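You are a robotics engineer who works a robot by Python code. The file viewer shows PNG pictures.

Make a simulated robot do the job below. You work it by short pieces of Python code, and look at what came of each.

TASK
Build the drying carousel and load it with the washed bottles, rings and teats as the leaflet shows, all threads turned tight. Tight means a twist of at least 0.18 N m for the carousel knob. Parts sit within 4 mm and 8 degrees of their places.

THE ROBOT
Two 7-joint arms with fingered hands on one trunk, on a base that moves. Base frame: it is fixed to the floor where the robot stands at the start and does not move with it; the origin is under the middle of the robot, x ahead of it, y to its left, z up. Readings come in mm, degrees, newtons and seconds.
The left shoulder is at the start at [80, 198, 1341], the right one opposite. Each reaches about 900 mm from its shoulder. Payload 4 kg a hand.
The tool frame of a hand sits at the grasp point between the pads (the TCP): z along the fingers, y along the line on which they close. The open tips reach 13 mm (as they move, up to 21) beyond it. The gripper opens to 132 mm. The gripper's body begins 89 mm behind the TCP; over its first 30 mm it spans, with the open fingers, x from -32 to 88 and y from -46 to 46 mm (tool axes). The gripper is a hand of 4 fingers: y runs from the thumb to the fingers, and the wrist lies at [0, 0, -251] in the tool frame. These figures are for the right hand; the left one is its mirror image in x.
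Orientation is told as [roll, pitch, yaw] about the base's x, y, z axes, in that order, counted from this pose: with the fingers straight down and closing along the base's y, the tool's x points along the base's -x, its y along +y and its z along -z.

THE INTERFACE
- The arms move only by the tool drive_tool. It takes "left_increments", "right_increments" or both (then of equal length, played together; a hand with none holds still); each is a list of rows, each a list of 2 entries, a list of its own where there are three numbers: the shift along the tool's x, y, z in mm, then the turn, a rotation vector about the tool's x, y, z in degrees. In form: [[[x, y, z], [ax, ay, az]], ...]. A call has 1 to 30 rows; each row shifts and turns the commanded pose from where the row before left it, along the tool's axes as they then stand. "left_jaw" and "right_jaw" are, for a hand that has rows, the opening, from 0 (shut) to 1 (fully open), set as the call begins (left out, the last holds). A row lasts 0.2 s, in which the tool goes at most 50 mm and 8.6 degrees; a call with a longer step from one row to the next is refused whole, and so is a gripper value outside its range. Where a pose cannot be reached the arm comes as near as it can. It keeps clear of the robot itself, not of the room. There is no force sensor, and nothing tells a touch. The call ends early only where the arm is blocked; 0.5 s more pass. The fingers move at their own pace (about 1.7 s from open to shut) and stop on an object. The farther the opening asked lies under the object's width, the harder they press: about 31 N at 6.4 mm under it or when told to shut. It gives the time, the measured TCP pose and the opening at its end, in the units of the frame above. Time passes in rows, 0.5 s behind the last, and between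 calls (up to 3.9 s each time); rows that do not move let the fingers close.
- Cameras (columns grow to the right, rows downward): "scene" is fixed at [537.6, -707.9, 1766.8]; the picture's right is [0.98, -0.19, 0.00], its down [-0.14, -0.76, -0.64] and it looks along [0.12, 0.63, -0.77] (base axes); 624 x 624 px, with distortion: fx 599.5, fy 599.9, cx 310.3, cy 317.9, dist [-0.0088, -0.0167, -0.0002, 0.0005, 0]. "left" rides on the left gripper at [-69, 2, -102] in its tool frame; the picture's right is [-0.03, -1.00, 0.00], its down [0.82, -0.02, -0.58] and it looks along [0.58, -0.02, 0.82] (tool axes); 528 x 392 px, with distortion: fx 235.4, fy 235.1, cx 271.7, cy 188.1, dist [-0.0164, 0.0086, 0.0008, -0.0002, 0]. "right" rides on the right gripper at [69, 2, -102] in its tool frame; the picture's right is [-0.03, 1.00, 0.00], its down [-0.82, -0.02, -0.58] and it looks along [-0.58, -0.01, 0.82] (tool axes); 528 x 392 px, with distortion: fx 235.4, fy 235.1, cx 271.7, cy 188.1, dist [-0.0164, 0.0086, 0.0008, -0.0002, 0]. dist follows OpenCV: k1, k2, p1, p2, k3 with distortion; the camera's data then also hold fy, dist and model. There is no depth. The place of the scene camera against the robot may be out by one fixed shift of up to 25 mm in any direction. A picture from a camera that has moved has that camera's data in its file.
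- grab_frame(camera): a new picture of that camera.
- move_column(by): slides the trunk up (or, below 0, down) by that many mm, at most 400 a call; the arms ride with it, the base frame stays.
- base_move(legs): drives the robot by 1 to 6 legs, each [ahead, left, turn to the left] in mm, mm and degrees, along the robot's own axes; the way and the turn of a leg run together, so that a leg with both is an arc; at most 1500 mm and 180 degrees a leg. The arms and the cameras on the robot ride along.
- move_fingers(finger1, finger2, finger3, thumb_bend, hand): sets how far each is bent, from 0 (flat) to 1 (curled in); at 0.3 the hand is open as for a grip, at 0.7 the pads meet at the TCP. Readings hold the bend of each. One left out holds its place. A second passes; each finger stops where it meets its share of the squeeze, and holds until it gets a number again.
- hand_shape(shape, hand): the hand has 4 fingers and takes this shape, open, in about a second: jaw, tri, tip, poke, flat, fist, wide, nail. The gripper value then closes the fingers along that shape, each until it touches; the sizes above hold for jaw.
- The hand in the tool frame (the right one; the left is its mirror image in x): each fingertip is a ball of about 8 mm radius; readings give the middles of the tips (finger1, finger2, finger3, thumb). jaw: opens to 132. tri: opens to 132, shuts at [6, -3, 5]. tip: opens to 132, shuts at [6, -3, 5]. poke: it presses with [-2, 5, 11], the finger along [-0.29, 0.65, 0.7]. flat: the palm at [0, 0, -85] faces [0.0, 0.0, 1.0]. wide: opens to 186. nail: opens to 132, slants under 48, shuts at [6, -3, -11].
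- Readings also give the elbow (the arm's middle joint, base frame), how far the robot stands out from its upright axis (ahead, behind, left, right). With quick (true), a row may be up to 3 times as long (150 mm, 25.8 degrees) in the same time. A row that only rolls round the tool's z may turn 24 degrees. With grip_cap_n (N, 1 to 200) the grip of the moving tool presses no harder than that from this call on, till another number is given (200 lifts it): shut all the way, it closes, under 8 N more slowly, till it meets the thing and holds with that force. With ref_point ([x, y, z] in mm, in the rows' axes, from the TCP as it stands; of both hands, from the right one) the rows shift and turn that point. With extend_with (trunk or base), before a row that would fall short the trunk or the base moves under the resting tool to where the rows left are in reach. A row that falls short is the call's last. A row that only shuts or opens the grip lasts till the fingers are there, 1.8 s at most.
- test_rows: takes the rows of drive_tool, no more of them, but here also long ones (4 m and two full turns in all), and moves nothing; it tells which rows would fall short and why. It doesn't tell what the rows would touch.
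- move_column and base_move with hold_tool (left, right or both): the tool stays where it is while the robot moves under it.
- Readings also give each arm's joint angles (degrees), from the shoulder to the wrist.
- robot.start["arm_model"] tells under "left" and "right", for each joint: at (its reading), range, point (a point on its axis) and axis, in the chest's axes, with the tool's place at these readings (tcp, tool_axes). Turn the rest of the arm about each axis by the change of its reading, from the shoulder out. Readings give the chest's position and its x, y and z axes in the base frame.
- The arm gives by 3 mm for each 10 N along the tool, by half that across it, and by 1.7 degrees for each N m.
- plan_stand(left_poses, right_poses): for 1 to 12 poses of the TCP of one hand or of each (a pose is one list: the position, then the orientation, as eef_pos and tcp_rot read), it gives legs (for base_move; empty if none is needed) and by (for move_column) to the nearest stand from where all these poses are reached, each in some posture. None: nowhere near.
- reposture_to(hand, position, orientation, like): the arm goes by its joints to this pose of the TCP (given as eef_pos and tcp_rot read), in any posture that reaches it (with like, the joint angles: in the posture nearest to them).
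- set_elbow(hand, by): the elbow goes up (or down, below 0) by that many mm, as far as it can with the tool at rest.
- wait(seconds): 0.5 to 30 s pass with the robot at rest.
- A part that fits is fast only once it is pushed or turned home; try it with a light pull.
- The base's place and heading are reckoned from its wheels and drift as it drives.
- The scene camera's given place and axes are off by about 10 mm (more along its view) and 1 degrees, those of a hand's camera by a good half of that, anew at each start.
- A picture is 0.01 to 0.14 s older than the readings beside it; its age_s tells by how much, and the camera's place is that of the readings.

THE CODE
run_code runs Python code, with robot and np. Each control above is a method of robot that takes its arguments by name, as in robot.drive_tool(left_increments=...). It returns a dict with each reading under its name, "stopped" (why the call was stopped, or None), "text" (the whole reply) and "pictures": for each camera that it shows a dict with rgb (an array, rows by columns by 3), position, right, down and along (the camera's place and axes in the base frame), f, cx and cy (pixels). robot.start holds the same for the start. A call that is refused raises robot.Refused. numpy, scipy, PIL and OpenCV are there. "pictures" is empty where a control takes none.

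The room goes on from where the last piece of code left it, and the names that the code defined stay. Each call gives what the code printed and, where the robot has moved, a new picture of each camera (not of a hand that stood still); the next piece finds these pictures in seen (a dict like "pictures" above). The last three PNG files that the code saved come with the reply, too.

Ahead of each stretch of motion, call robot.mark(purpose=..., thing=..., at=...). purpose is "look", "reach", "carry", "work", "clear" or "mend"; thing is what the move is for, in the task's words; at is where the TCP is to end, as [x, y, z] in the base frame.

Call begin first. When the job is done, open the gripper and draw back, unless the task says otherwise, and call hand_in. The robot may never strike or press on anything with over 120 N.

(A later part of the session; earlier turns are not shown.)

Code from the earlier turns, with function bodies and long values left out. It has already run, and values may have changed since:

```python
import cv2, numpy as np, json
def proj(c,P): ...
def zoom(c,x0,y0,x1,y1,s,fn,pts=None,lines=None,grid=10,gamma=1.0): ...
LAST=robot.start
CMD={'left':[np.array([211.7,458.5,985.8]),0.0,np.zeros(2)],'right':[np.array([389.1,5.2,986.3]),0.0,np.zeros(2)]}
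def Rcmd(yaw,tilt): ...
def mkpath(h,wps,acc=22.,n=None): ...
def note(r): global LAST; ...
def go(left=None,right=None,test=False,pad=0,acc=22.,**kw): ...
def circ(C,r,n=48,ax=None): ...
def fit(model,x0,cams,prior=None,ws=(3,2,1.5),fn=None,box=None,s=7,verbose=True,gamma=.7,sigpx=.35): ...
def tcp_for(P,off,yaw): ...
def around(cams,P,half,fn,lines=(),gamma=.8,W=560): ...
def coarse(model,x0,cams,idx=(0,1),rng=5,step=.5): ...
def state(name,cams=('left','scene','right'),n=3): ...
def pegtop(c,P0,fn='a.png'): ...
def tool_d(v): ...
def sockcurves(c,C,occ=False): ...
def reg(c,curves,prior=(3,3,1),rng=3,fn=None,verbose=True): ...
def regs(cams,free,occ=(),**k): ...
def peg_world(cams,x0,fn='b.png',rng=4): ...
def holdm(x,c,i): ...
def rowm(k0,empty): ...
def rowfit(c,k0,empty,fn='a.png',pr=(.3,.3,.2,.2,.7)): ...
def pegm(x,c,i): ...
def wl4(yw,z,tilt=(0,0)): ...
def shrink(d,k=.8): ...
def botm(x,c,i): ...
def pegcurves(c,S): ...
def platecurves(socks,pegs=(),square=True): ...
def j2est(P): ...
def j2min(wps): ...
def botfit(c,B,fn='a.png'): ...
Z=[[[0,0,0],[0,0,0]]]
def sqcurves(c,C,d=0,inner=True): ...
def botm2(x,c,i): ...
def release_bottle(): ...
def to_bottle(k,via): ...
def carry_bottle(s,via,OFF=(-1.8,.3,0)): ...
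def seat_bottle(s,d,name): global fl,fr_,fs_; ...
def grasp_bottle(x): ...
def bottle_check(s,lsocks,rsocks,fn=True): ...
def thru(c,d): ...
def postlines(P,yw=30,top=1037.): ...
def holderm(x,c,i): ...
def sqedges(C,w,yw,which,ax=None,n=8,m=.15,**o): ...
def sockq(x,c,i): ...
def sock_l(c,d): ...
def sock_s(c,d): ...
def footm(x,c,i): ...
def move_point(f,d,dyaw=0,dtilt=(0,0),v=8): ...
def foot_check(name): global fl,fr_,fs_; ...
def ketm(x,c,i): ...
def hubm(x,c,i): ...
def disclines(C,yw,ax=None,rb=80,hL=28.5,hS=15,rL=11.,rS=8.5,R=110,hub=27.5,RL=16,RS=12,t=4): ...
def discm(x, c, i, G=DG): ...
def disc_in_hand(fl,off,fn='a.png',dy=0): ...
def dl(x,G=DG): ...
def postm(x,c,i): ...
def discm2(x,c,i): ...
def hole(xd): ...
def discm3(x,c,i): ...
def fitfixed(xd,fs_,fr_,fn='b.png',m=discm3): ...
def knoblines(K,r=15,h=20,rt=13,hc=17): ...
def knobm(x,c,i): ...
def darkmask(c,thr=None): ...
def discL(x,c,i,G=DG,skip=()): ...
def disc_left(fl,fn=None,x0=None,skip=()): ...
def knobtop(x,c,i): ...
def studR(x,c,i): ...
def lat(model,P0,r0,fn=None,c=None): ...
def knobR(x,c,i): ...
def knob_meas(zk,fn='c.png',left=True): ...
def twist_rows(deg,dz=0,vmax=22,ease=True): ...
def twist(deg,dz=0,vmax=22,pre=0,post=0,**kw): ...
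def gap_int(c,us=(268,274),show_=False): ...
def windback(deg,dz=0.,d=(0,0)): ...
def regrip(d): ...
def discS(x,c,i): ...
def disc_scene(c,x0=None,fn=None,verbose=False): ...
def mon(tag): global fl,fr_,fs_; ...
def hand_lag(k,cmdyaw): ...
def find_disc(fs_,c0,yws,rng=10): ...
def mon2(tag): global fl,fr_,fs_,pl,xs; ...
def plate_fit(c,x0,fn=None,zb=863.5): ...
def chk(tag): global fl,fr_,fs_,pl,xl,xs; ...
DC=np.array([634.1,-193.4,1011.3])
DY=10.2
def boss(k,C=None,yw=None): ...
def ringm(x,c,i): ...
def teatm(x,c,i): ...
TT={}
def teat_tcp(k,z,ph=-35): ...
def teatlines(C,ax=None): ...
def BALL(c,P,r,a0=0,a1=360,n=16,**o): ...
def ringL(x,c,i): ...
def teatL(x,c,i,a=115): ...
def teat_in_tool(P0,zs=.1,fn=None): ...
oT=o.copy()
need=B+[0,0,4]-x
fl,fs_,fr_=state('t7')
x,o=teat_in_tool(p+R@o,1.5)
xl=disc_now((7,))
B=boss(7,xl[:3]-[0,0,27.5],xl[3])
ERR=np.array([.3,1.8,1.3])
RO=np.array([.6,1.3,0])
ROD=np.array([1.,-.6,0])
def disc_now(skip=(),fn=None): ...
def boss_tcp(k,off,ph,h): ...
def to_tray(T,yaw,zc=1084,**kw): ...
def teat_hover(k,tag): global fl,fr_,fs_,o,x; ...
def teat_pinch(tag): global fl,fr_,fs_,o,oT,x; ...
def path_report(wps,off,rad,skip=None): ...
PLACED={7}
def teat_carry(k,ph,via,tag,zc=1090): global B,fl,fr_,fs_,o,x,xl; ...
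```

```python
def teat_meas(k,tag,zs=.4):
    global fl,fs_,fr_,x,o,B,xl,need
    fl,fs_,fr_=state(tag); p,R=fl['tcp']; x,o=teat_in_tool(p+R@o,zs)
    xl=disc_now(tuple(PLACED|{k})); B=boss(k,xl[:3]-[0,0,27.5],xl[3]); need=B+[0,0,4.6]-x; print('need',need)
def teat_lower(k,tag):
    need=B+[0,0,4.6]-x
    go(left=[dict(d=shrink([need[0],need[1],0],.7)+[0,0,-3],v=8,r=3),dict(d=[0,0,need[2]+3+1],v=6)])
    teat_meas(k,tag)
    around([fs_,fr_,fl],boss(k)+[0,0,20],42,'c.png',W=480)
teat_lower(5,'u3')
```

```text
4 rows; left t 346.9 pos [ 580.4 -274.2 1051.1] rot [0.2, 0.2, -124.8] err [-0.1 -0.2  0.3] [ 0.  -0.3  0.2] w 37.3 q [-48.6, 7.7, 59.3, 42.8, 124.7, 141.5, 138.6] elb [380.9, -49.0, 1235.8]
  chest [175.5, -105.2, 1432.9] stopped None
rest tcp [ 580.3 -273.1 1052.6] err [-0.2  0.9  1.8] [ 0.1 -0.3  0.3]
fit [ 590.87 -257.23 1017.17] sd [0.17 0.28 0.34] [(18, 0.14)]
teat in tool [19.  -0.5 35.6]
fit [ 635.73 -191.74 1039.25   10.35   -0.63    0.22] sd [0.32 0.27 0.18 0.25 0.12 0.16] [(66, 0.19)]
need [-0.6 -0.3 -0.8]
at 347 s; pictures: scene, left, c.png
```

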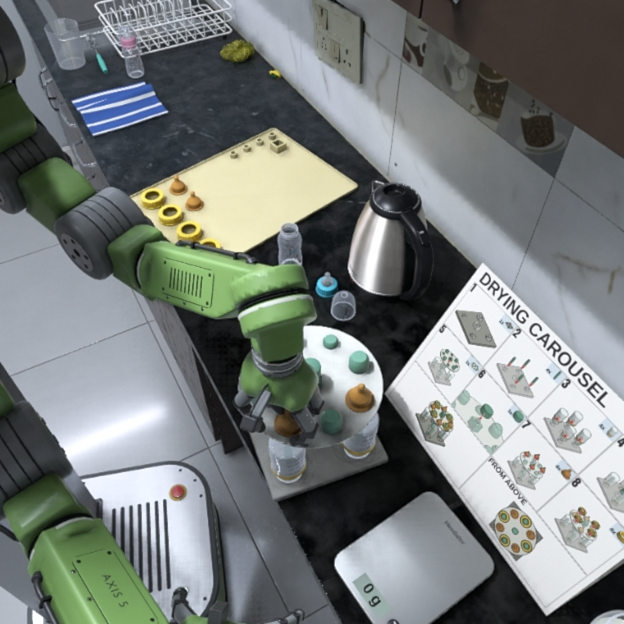

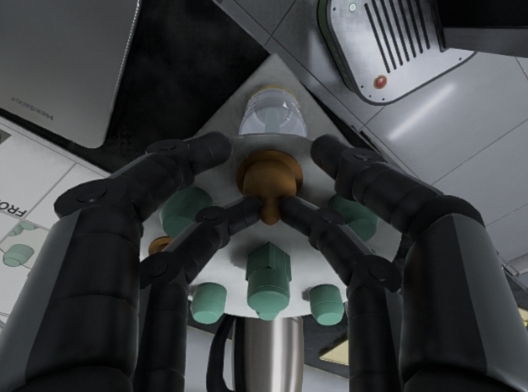

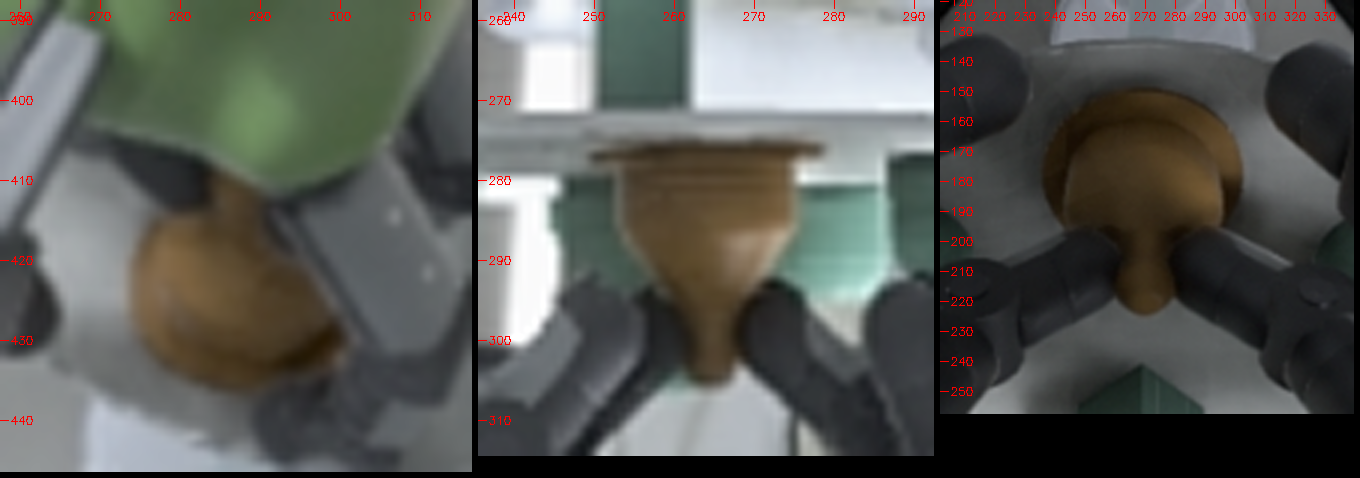

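```python
def teat_release(k,tag,jaw):
    go(left=[dict(d=[0,0,min(need[2],0)-1.5],v=3)])
    robot.mark(purpose='clear',thing='teat',at=[float(CMD['left'][0][0]),float(CMD['left'][0][1]),1085.])
    note(robot.drive_tool(left_increments=Z,left_jaw=jaw)); print(LAST['left_fingertips'])
    teat_meas(k,tag,1.5); PLACED.add(k)
    around([fs_,fr_,fl],boss(k)+[0,0,20],42,'c.png',W=480)
teat_release(5,'u4',0.23)
```

```text
1 rows; left t 347.3 pos [ 581.  -274.3 1050.4] rot [0.1, 0.3, -124.8] err [ 0.5 -0.3  1.9] [ 0.2 -0.3  0.2] w 37.3 q [-48.7, 7.9, 58.9, 42.8, 124.9, 141.2, 138.8] elb [380.9, -49.0, 1235.8]
  chest [175.4, -105.3, 1432.9] stopped None
[[-18.1, 24.1, 4.8], [18.7, 13.3, 3.4], [18.1, -13.2, 5.1], [-18.1, -22.9, 5.7]]
rest tcp [ 580.3 -271.7 1049.3] err [-0.2  2.3  0.8] [ 0.2 -0.2  0.2]
fit [ 590.53 -257.77 1016.99] sd [0.17 0.3  0.39] [(23, 0.22)]
teat in tool [17.1  0.4 32.4]
fit [ 635.94 -195.02 1039.47   12.     -0.1     0.32] sd [0.27 0.23 0.19 0.27 0.11 0.15] [(57, 0.2)]
need [ 1.8 -4.4 -0.4]
at 349 s; pictures: scene, left, c.png
```

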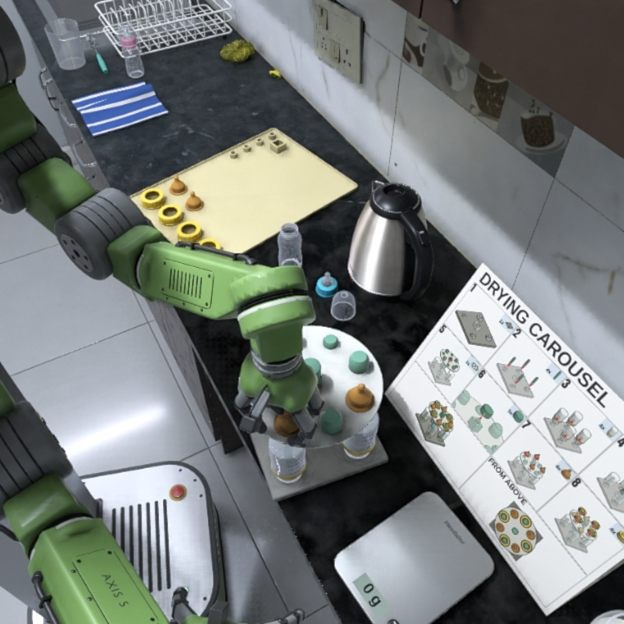

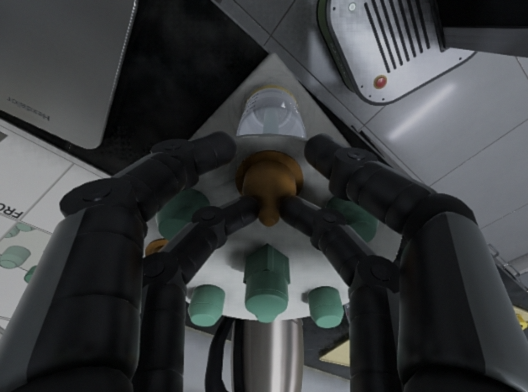

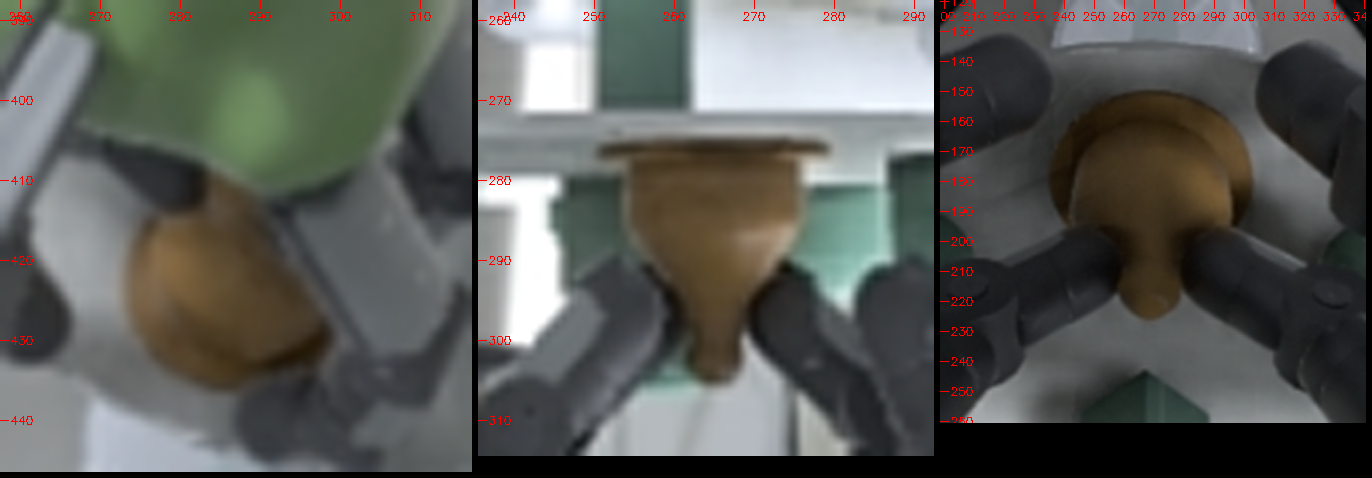

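```python
note(robot.drive_tool(left_increments=Z,left_jaw=0.3)); print(LAST['left_fingertips'])
assert LAST['left_fingertips'][1][1]>19 and LAST['left_fingertips'][2][1]<-19
def teat_hover(k,tag):
    global fl,fs_,fr_,x,o
    T=teat_tcp(k,930); robot.mark(purpose='reach',thing='teat',at=[float(v) for v in T+ERR-[0,0,30]])
    to_tray(T,-215,left_jaw=0.24)
    fl,fs_,fr_=state(tag); x,o=teat_in_tool(np.r_[TT[k][:2]+RO[:2],864],.5,'a.png'); print(LAST['left_fingertips'])
teat_hover('t2','v0')
around([fs_,fr_],DC+[0,0,20],125,'c.png',W=800)
```

```text
[[-17.8, 28.3, 6.1], [17.7, 27.1, 5.3], [18.2, -28.7, 4.6], [-17.8, -27.5, 5.5]]
(np.float64(-24.9), array([590., 184., 998.]))
21 rows; left t 354.7 pos [467.1 454.5 931.9] rot [0.2, 0.1, 145.2] err [-1.4  2.6  3.2] [-0.2  0.   0.2] w 31.5 q [59.4, -17.2, 75.3, 33.5, 143.6, 111.9, -40.8] elb [311.4, 194.9, 1209.2]
  chest [176.4, -103.1, 1430.0] stopped None
rest tcp [466.1 456.  930.8] err [-2.4  4.1  2.1] [-0.2  0.   0.1]
fit [482.14 443.74 864.64] sd [0.17 0.13 0.34] [(42, 0.22)]
teat in tool [20.1  0.7 66.2]
[[-17.9, 23.8, 5.5], [18.1, 24.8, 4.7], [17.8, -23.0, 5.5], [-17.2, -22.9, 4.7]]
at 355 s; pictures: scene, left, a.png, c.png
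```

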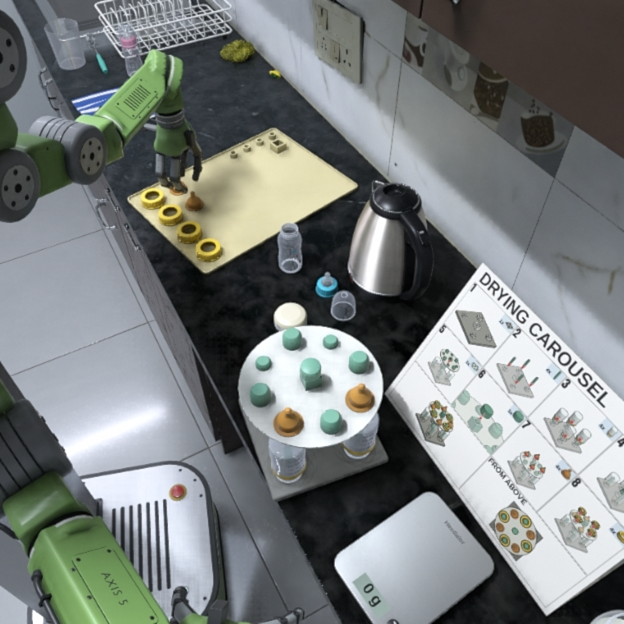

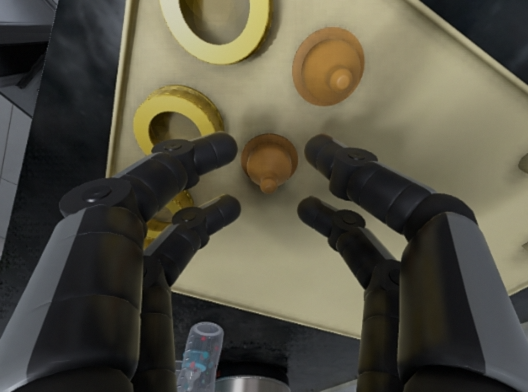

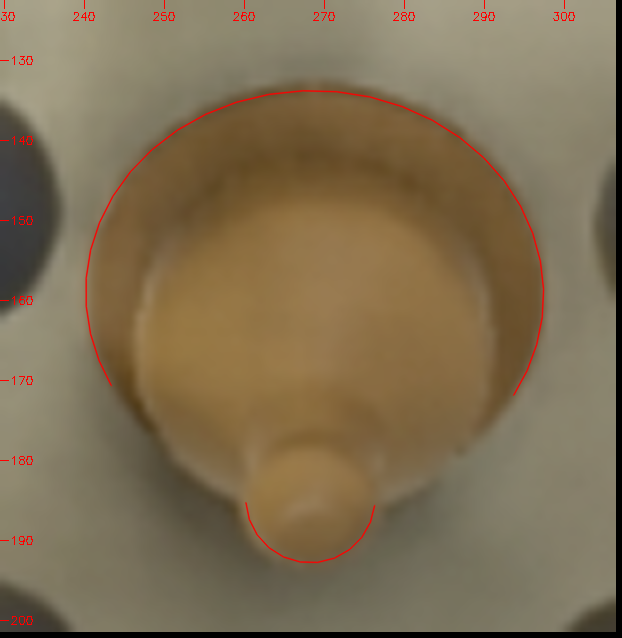

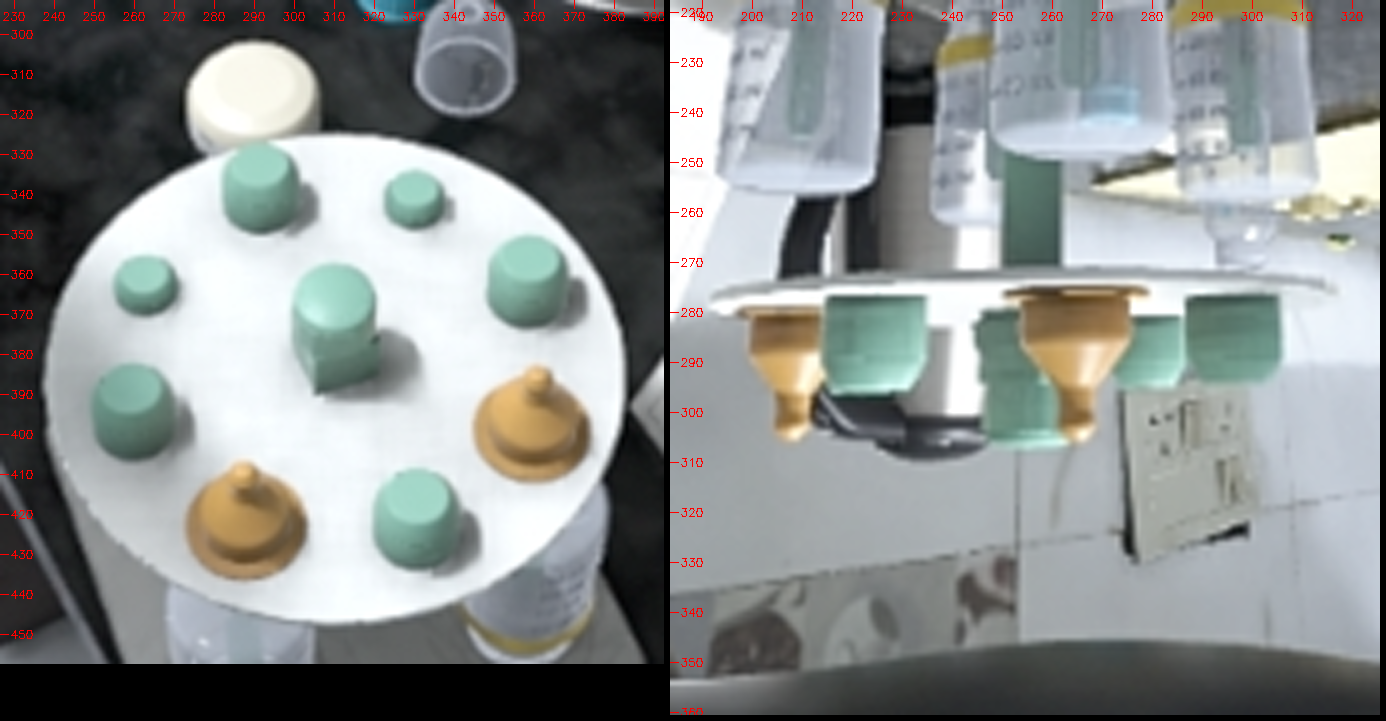

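```python
teat_pinch('v1')
```

```text
3 rows; left t 355.8 pos [468.3 453.8 897.7] rot [0.2, 0.0, 145.2] err [-1.1  3.2 -0.5] [-0.2  0.1  0.2] w 31.5 q [59.1, -15.2, 69.4, 33.4, 146.3, 106.4, -37.7] elb [311.8, 194.4, 1198.4]
  chest [175.6, -100.1, 1428.9] stopped None
rest tcp [467.6 453.5 898.6] err [-1.8  2.9  0.3] [-0.2  0.2  0.1]
fit [482.29 443.18 866.47] sd [0.18 0.14 0.31] [(35, 0.22)]
teat in tool [18.  -0.  32.1]
1 rows; left t 357.3 pos [468.8 452.9 903.3] rot [0.2, 0.0, 145.2] err [-0.5  2.2  0.8] [-0.2  0.1  0.2] w 31.5 q [59.1, -15.7, 70.3, 33.7, 145.9, 107.3, -38.2] elb [310.7, 189.0, 1200.6]
  chest [175.6, -100.4, 1428.9] stopped None
rest tcp [467.9 452.7 904.3] err [-1.4  2.   1.8] [-0.2 -0.   0.2]
fit [482.86 442.52 866.62] sd [0.22 0.14 0.42] [(39, 0.28)]
teat in tool [18.  -0.3 37.7]
[[-17.9, 23.8, 5.5], [18.1, 12.7, 4.1], [18.3, -11.6, 3.5], [-17.2, -22.9, 4.7]] [0.61, 0.68, 0.68, 0.6]
rest tcp [467.8 452.7 904.7] err [-1.5  2.   2.2] [-0.2 -0.   0.2]
fit [482.33 442.12 866.45] sd [0.2  0.19 0.49] [(37, 0.28)]
teat in tool [17.9  0.3 38.3]
at 359 s; pictures: scene, left, b.png
```

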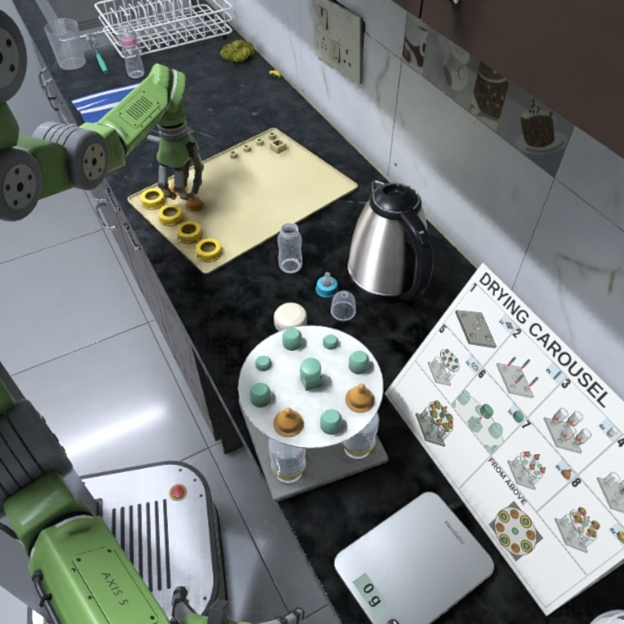

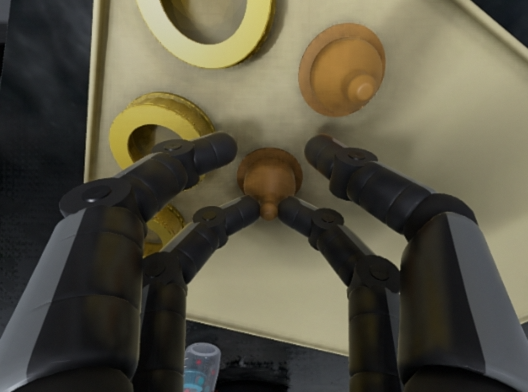

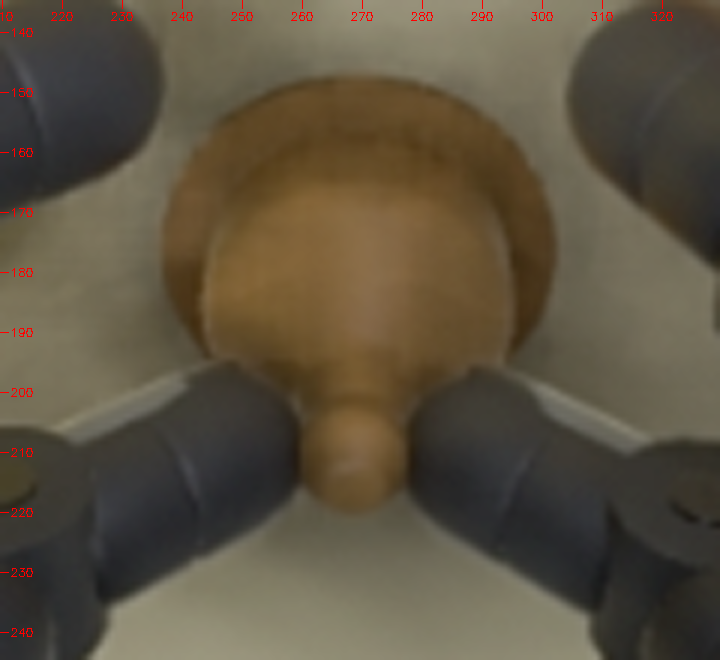

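```python
teat_carry(1,55,[(655,-30,.85)],'v2',zc=1085)
```

```text
(np.float64(-26.0), array([ 613.,  138., 1030.]))
clearances {'knob': 41, 'bottle': 11, 'disc': 20, 'jar': 71, 'b0': 22, 'b2': 21, 'b3': 80, 'b4': 110, 'b5': 115, 'b6': 109, 'b7': 68}
20 rows; left t 363.8 pos [ 669.1 -141.9 1073. ] rot [0.1, 0.1, -125.1] err [-0.9  2.7  1.7] [ 0.  -0.1 -0.1] w 32.2 q [-29.7, 3.6, 66.0, 43.1, 120.1, 147.5, 114.8] elb [407.8, 6.2, 1243.3]
  chest [176.3, -103.8, 1432.4] stopped None
rest tcp [ 670.8 -140.5 1073.5] err [0.9 4.1 2.2] [ 0.  -0.2  0.1]
fit [ 681.27 -126.11 1035.49] sd [0.12 0.24 0.29] [(21, 0.31)]
teat in tool [17.7  0.2 38. ]
fit [ 637.39 -193.04 1039.82   10.46   -0.06    0.12] sd [0.21 0.14 0.23 0.15 0.12 0.15] [(52, 0.14)]
boss [ 682.8 -127.1 1012.3] teat [ 681.3 -126.1 1035.5] need [  1.5  -1.  -19.2]
at 364 s; pictures: scene, left, a.png, b.png
```

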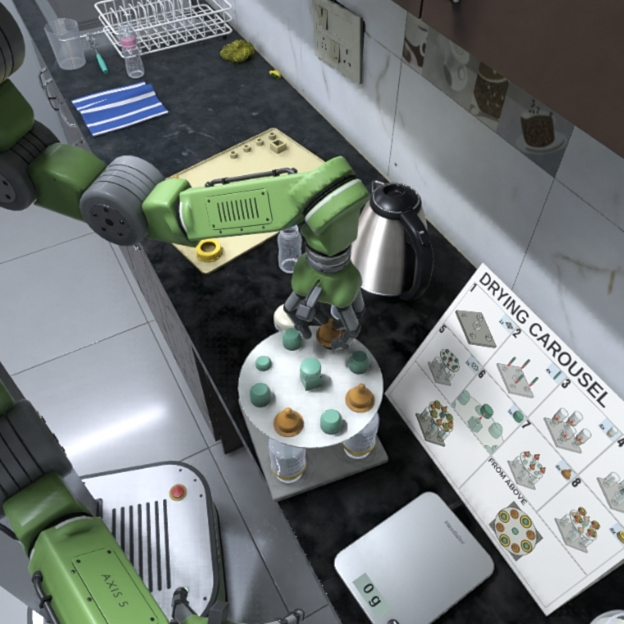

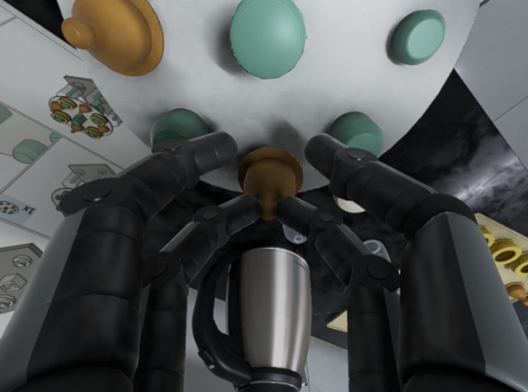

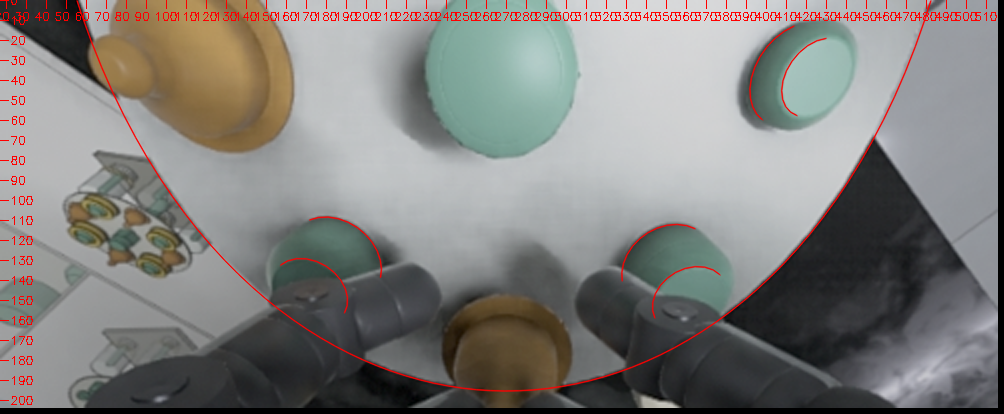

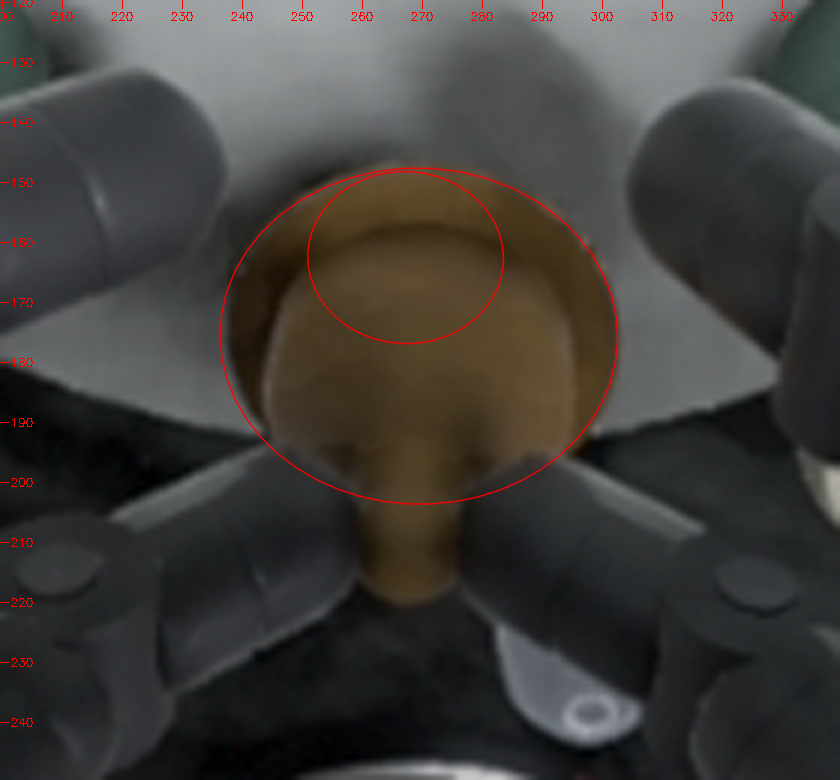

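```python
teat_lower(1,'v3')
```

```text
3 rows; left t 365.6 pos [ 670.7 -142.2 1055.2] rot [0.0, 0.1, -125.1] err [-0.2  3.   1.5] [ 0.1 -0.1 -0.1] w 32.2 q [-29.9, 4.0, 61.9, 45.4, 122.5, 144.5, 117.4] elb [413.2, 8.5, 1230.4]
  chest [176.2, -103.9, 1432.5] stopped None
rest tcp [ 670.2 -142.  1054.7] err [-0.7  3.2  1. ] [ 0.1 -0.2 -0. ]
fit [ 681.18 -127.71 1016.86] sd [0.11 0.18 0.32] [(30, 0.21)]
teat in tool [17.9  0.7 37.9]
fit [ 635.99 -193.   1039.22   10.23   -0.05   -0.05] sd [0.34 0.4  0.78 0.28 0.43 0.33] [(20, 0.1)]
need [ 0.4  0.4 -0.5]
at 366 s; pictures: scene, left, c.png
```

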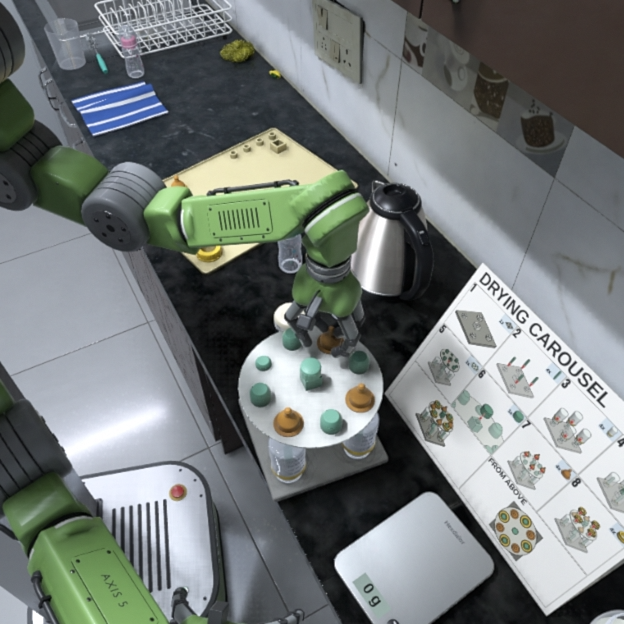

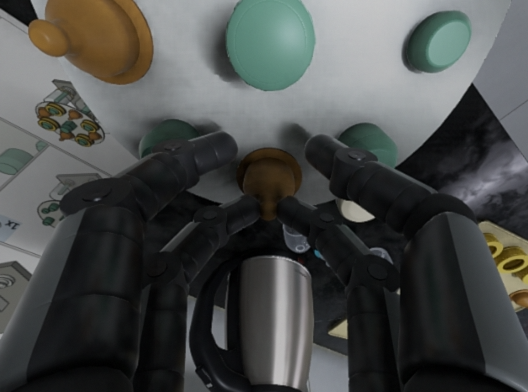

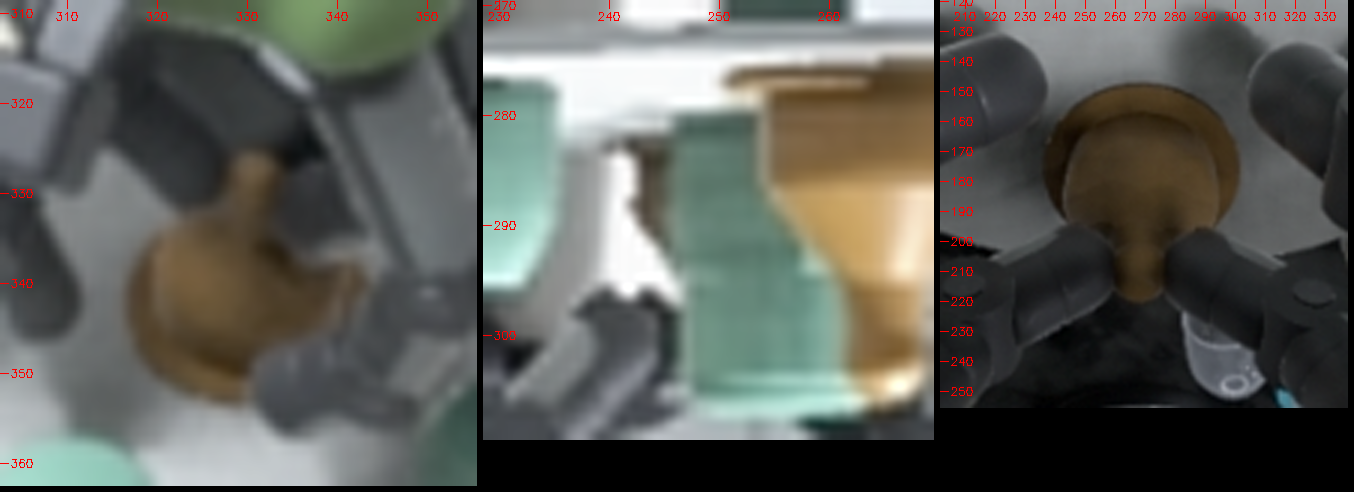

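```python
def teat_release(k):
    go(left=[dict(d=[0,0,min(need[2],0)-1.3],v=3)])
    robot.mark(purpose='clear',thing='teat',at=[float(CMD['left'][0][0]),float(CMD['left'][0][1]),1085.])
    note(robot.drive_tool(left_increments=Z+Z,left_jaw=0.33)); print(LAST['left_fingertips']); PLACED.add(k)
    assert LAST['left_fingertips'][1][1]>17 and LAST['left_fingertips'][2][1]<-17
teat_release(1)
teat_hover('t1','w0')
around([fs_,fr_],DC+[0,0,20],125,'c.png',W=800)
```

```text
1 rows; left t 366.0 pos [ 671.2 -141.8 1054.7] rot [0.0, 0.1, -125.1] err [0.3 3.4 2.8] [ 0.1 -0.1 -0.1] w 32.2 q [-29.8, 4.1, 61.6, 45.4, 122.6, 144.3, 117.4] elb [411.4, 6.5, 1227.7]
  chest [176.1, -103.9, 1432.5] stopped None
[[-18.4, 29.3, 5.5], [18.4, 27.9, 5.7], [17.9, -30.3, 5.5], [-17.9, -30.3, 5.1]]
(np.float64(-25.1), array([ 594.,  172., 1000.]))
20 rows; left t 372.4 pos [434.8 519.8 928.1] rot [-0.2, 0.1, 145.2] err [-0.2  2.7 -0.6] [ 0.1 -0.2  0.2] w 31.4 q [67.0, -3.7, 65.7, 27.8, 145.3, 108.8, -46.7] elb [315.8, 237.1, 1216.8]
  chest [175.3, -101.9, 1432.5] stopped None
rest tcp [434.9 520.2 928.9] err [-0.1  3.1  0.2] [ 0.  -0.3  0.4]
fit [450.26 508.58 864.98] sd [0.15 0.12 0.34] [(42, 0.17)]
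teat in tool [19.  1. 64.]
[[-17.3, 24.1, 4.5], [17.6, 22.9, 5.2], [18.5, -23.6, 4.7], [-18.0, -23.8, 5.7]]
at 372 s; pictures: scene, left, a.png, c.png
```

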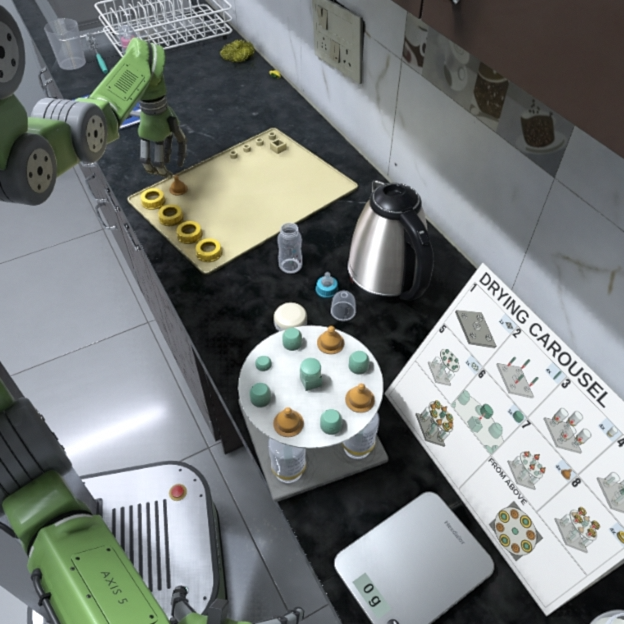

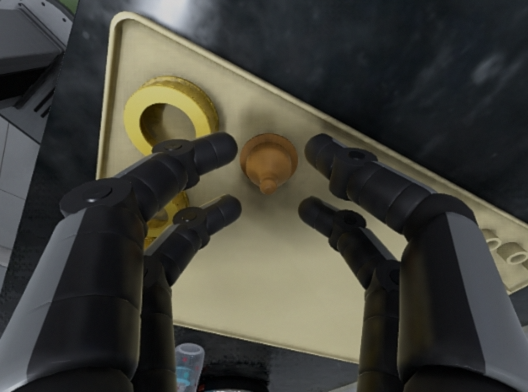

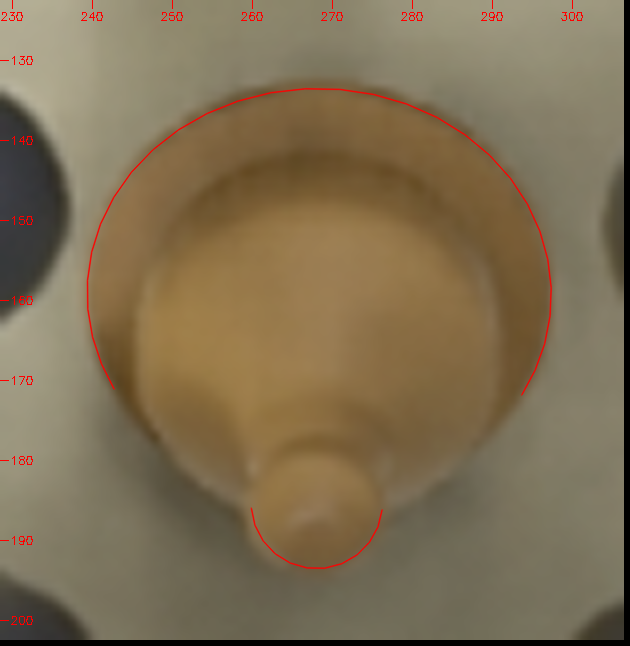

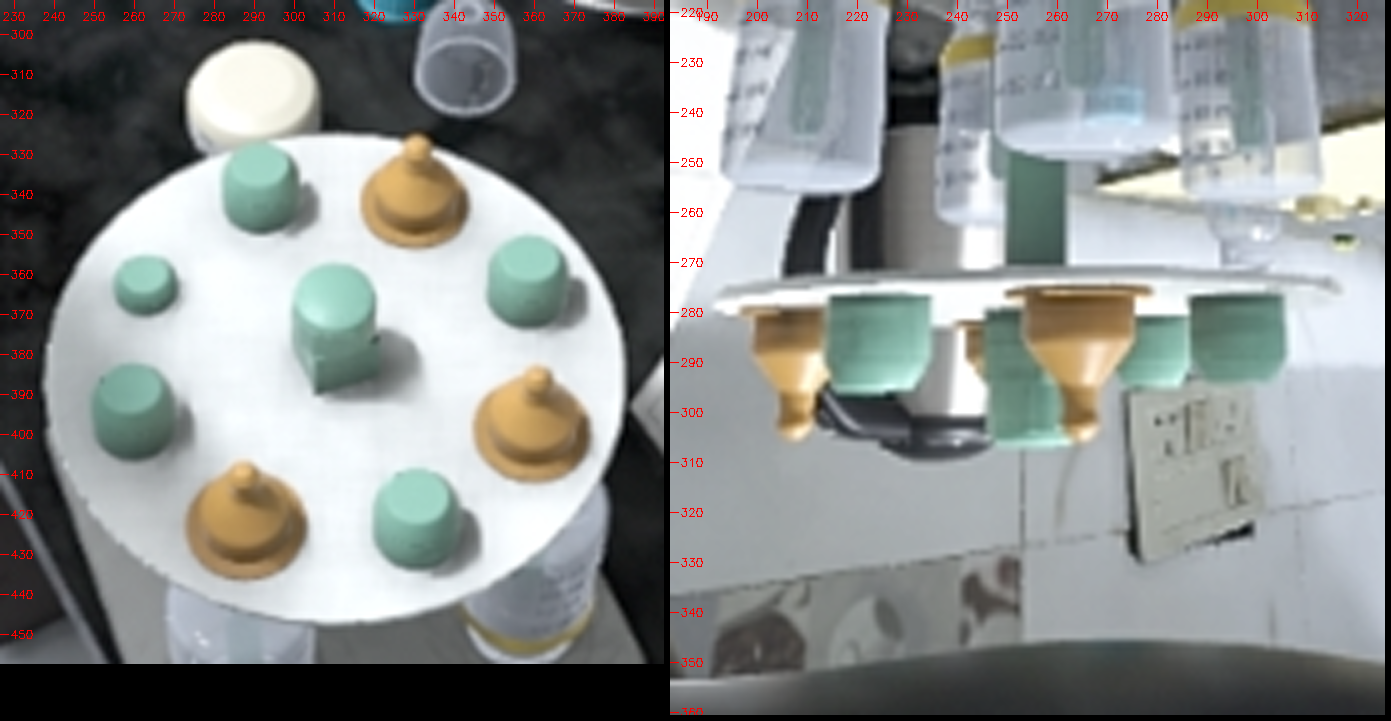

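```python
def teat_pinch(tag):
    global fl,fs_,fr_,x,o,oT
    go(left=[dict(d=shrink(tool_d([o[0]-18.2,o[1],0]),.5)+[0,0,-12],v=14,r=6),dict(d=[0,0,-(o[2]-36.2-12)],v=12)])
    fl,fs_,fr_=state(tag+'a'); x,o=teat_in_tool(x,2)
    if abs(o[0]-18.3)>1.7 or abs(o[1])>2.5 or not 33.5<o[2]<38.8:
        go(left=[dict(d=shrink(tool_d([o[0]-18.2,o[1],0]),.6)+[0,0,-(o[2]-36.)*.7],v=5)]); fl,fs_,fr_=state(tag+'b'); x,o=teat_in_tool(x,2)
    r=note(robot.move_fingers(finger2=0.73,finger3=0.73,hand='left')); print(r['left_fingertips'],r['left_bend'])
    fl,fs_,fr_=state(tag+'c'); x,o=teat_in_tool(x,2); oT=o.copy(); zoom(fl,210,135,330,245,6,'b.png',gamma=.75)
teat_pinch('w1')
```

```text
3 rows; left t 373.5 pos [435.3 518.5 900.9] rot [-0.1, 0.1, 145.1] err [ 0.3  2.2 -0. ] [ 0.  -0.1  0.1] w 31.4 q [66.8, -2.3, 61.0, 27.8, 147.3, 104.5, -44.5] elb [316.3, 238.2, 1207.5]
  chest [175.4, -102.1, 1432.5] stopped None
rest tcp [435.4 517.8 900.4] err [ 0.3  1.6 -0.5] [-0.1 -0.2  0.2]
fit [450.24 509.13 864.1 ] sd [0.18 0.13 0.33] [(36, 0.19)]
teat in tool [17.1 -1.3 36.3]
[[-17.3, 24.1, 4.5], [17.6, 12.5, 5.3], [17.8, -12.4, 5.4], [-18.0, -23.8, 5.7]] [0.61, 0.68, 0.68, 0.6]
rest tcp [435.3 517.8 900.5] err [ 0.3  1.5 -0.4] [-0.  -0.2  0.2]
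fit [449.45 508.41 864.89] sd [0.23 0.16 0.43] [(35, 0.31)]
teat in tool [16.9 -0.3 35.7]
at 375 s; pictures: scene, left, b.png
```

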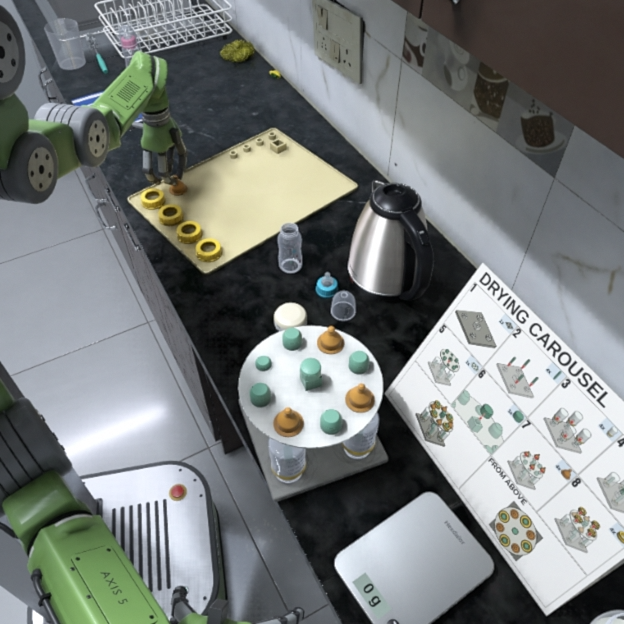

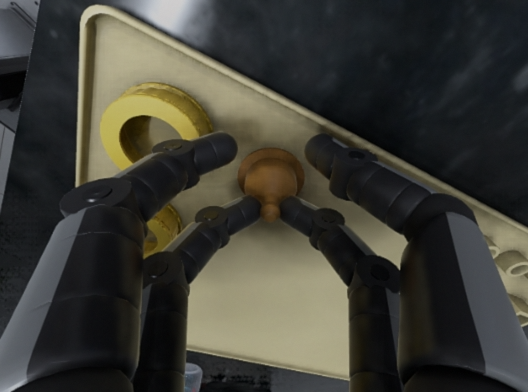

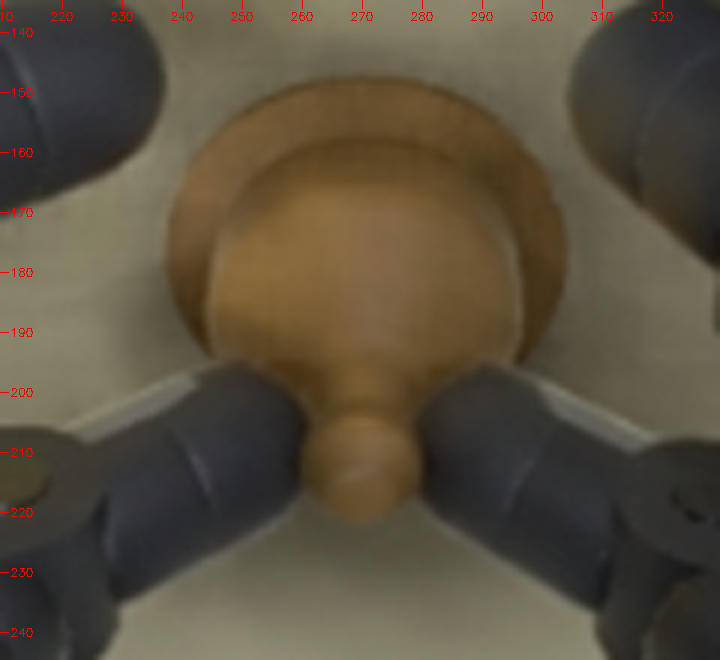

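```python
teat_carry(3,-35,[(590,-35,1)],'w2',zc=1084)
```

```text
(np.float64(-32.8), array([ 601.,    8., 1072.]))
clearances {'knob': 40, 'bottle': 17, 'disc': 20, 'jar': 70, 'b0': 108, 'b1': 55, 'b2': 6, 'b4': 22, 'b5': 68, 'b6': 108, 'b7': 114}
Traceback (most recent call last):
  File "code184", line 1, in <module>
    teat_carry(3,-35,[(590,-35,1)],'w2',zc=1084)
    ~~~~~~~~~~^^^^^^^^^^^^^^^^^^^^^^^^^^^^^^^^^^
  File "code175", line 16, in teat_carry
    jm=j2min(wps); print(jm); assert jm[0]>-33; assert path_report(wps,oT,22,k)>=7
                                                       ^^^^^^^^^^^^^^^^^^^^^^^^^^^
AssertionError
at 375 s; pictures: none, as the robot has not moved
```

```python
teat_carry(3,-35,[(602,-45,1)],'w2',zc=1090)
```

```text
(np.float64(-29.8), array([ 613.,   26., 1068.]))
clearances {'knob': 40, 'bottle': 17, 'disc': 20, 'jar': 70, 'b0': 105, 'b1': 46, 'b2': 11, 'b4': 21, 'b5': 67, 'b6': 108, 'b7': 114}
22 rows; left t 380.2 pos [ 552.8 -139.3 1068.2] rot [-0.2, 0.1, 145.1] err [-2.3  1.4 -0.5] [ 0.1 -0.2  0.1] w 32.1 q [-38.1, -26.1, 84.6, 57.0, 113.8, 154.9, 27.2] elb [322.9, 40.4, 1222.1]
  chest [175.3, -103.8, 1429.3] stopped None
rest tcp [ 554.4 -138.8 1068.6] err [-0.7  1.9 -0.1] [ 0.1 -0.1  0.3]
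fit [ 568.53 -147.95 1033.07] sd [0.18 0.14 0.25] [(40, 0.39)]
teat in tool [16.7 -0.5 35.5]
fit [ 636.52 -193.9  1037.92   10.74    0.35    0.19] sd [0.15 0.16 0.15 0.12 0.09 0.1 ] [(77, 0.22)]
boss [ 570.4 -148.9 1010.4] teat [ 568.5 -147.9 1033.1] need [  1.9  -0.9 -18.7]
at 380 s; pictures: scene, left, a.png, b.png
```

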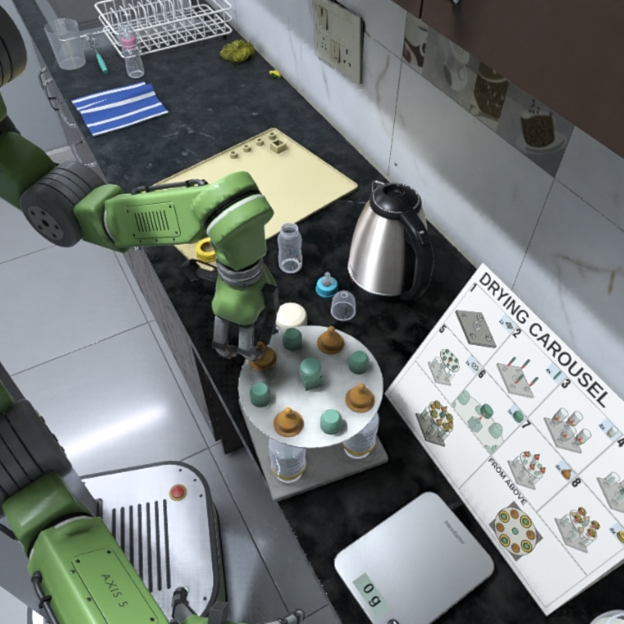

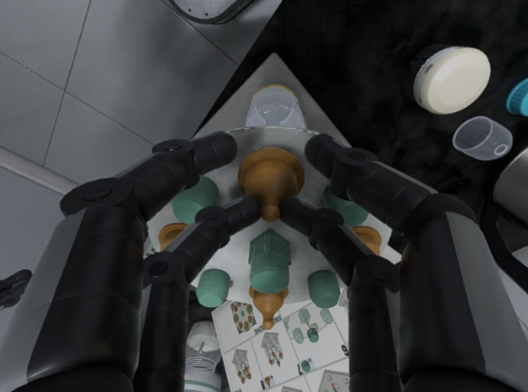

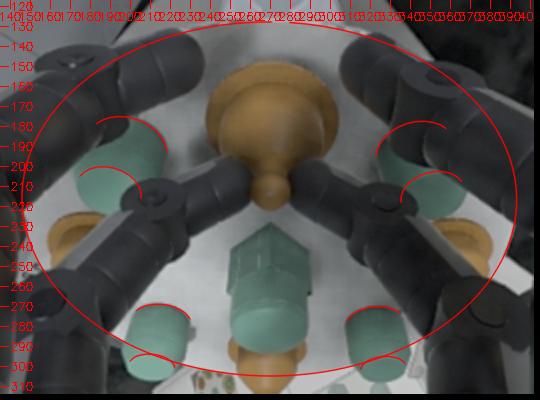

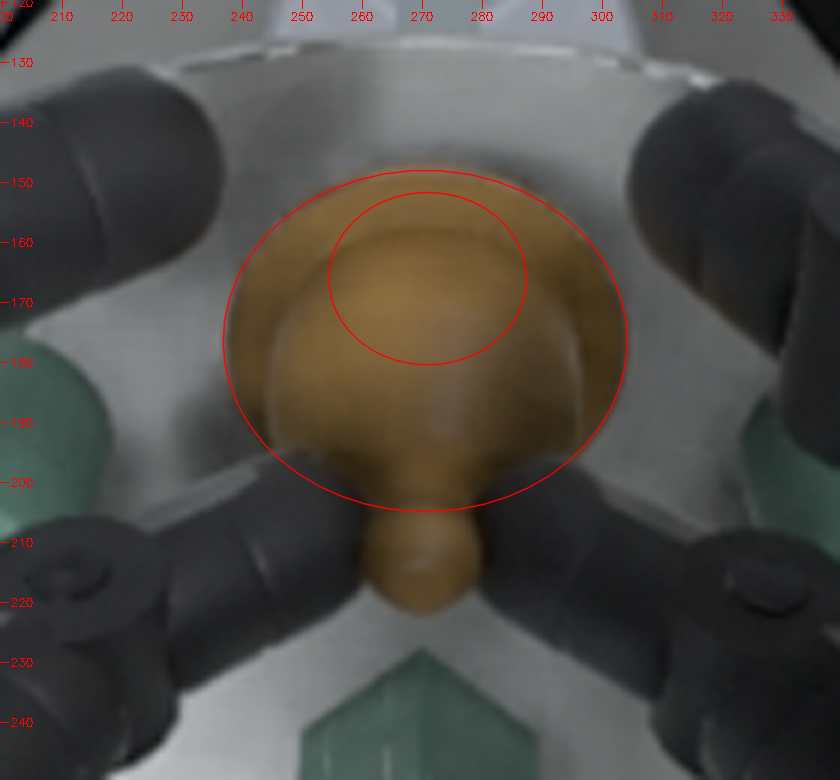

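```python
teat_lower(3,'w3')
```

```text
3 rows; left t 381.1 pos [ 555.8 -141.  1051. ] rot [-0.2, 0.0, 145.1] err [-0.6  0.3 -0.6] [ 0.2 -0.1  0.1] w 32.1 q [-38.2, -25.3, 81.0, 58.0, 117.8, 150.3, 31.2] elb [320.8, 42.3, 1214.9]
  chest [175.9, -103.2, 1431.1] stopped None
rest tcp [ 555.4 -139.7 1053. ] err [-1.   1.6  1.4] [ 0.  -0.   0.2]
fit [ 569.38 -148.8  1017.69] sd [0.17 0.11 0.31] [(40, 0.25)]
teat in tool [16.7 -0.5 35.3]
fit [ 635.99 -194.08 1038.26   10.74    0.38    0.03] sd [0.22 0.23 0.19 0.25 0.11 0.17] [(58, 0.22)]
need [ 0.5 -0.2 -2.3]
at 381 s; pictures: scene, left, c.png
```

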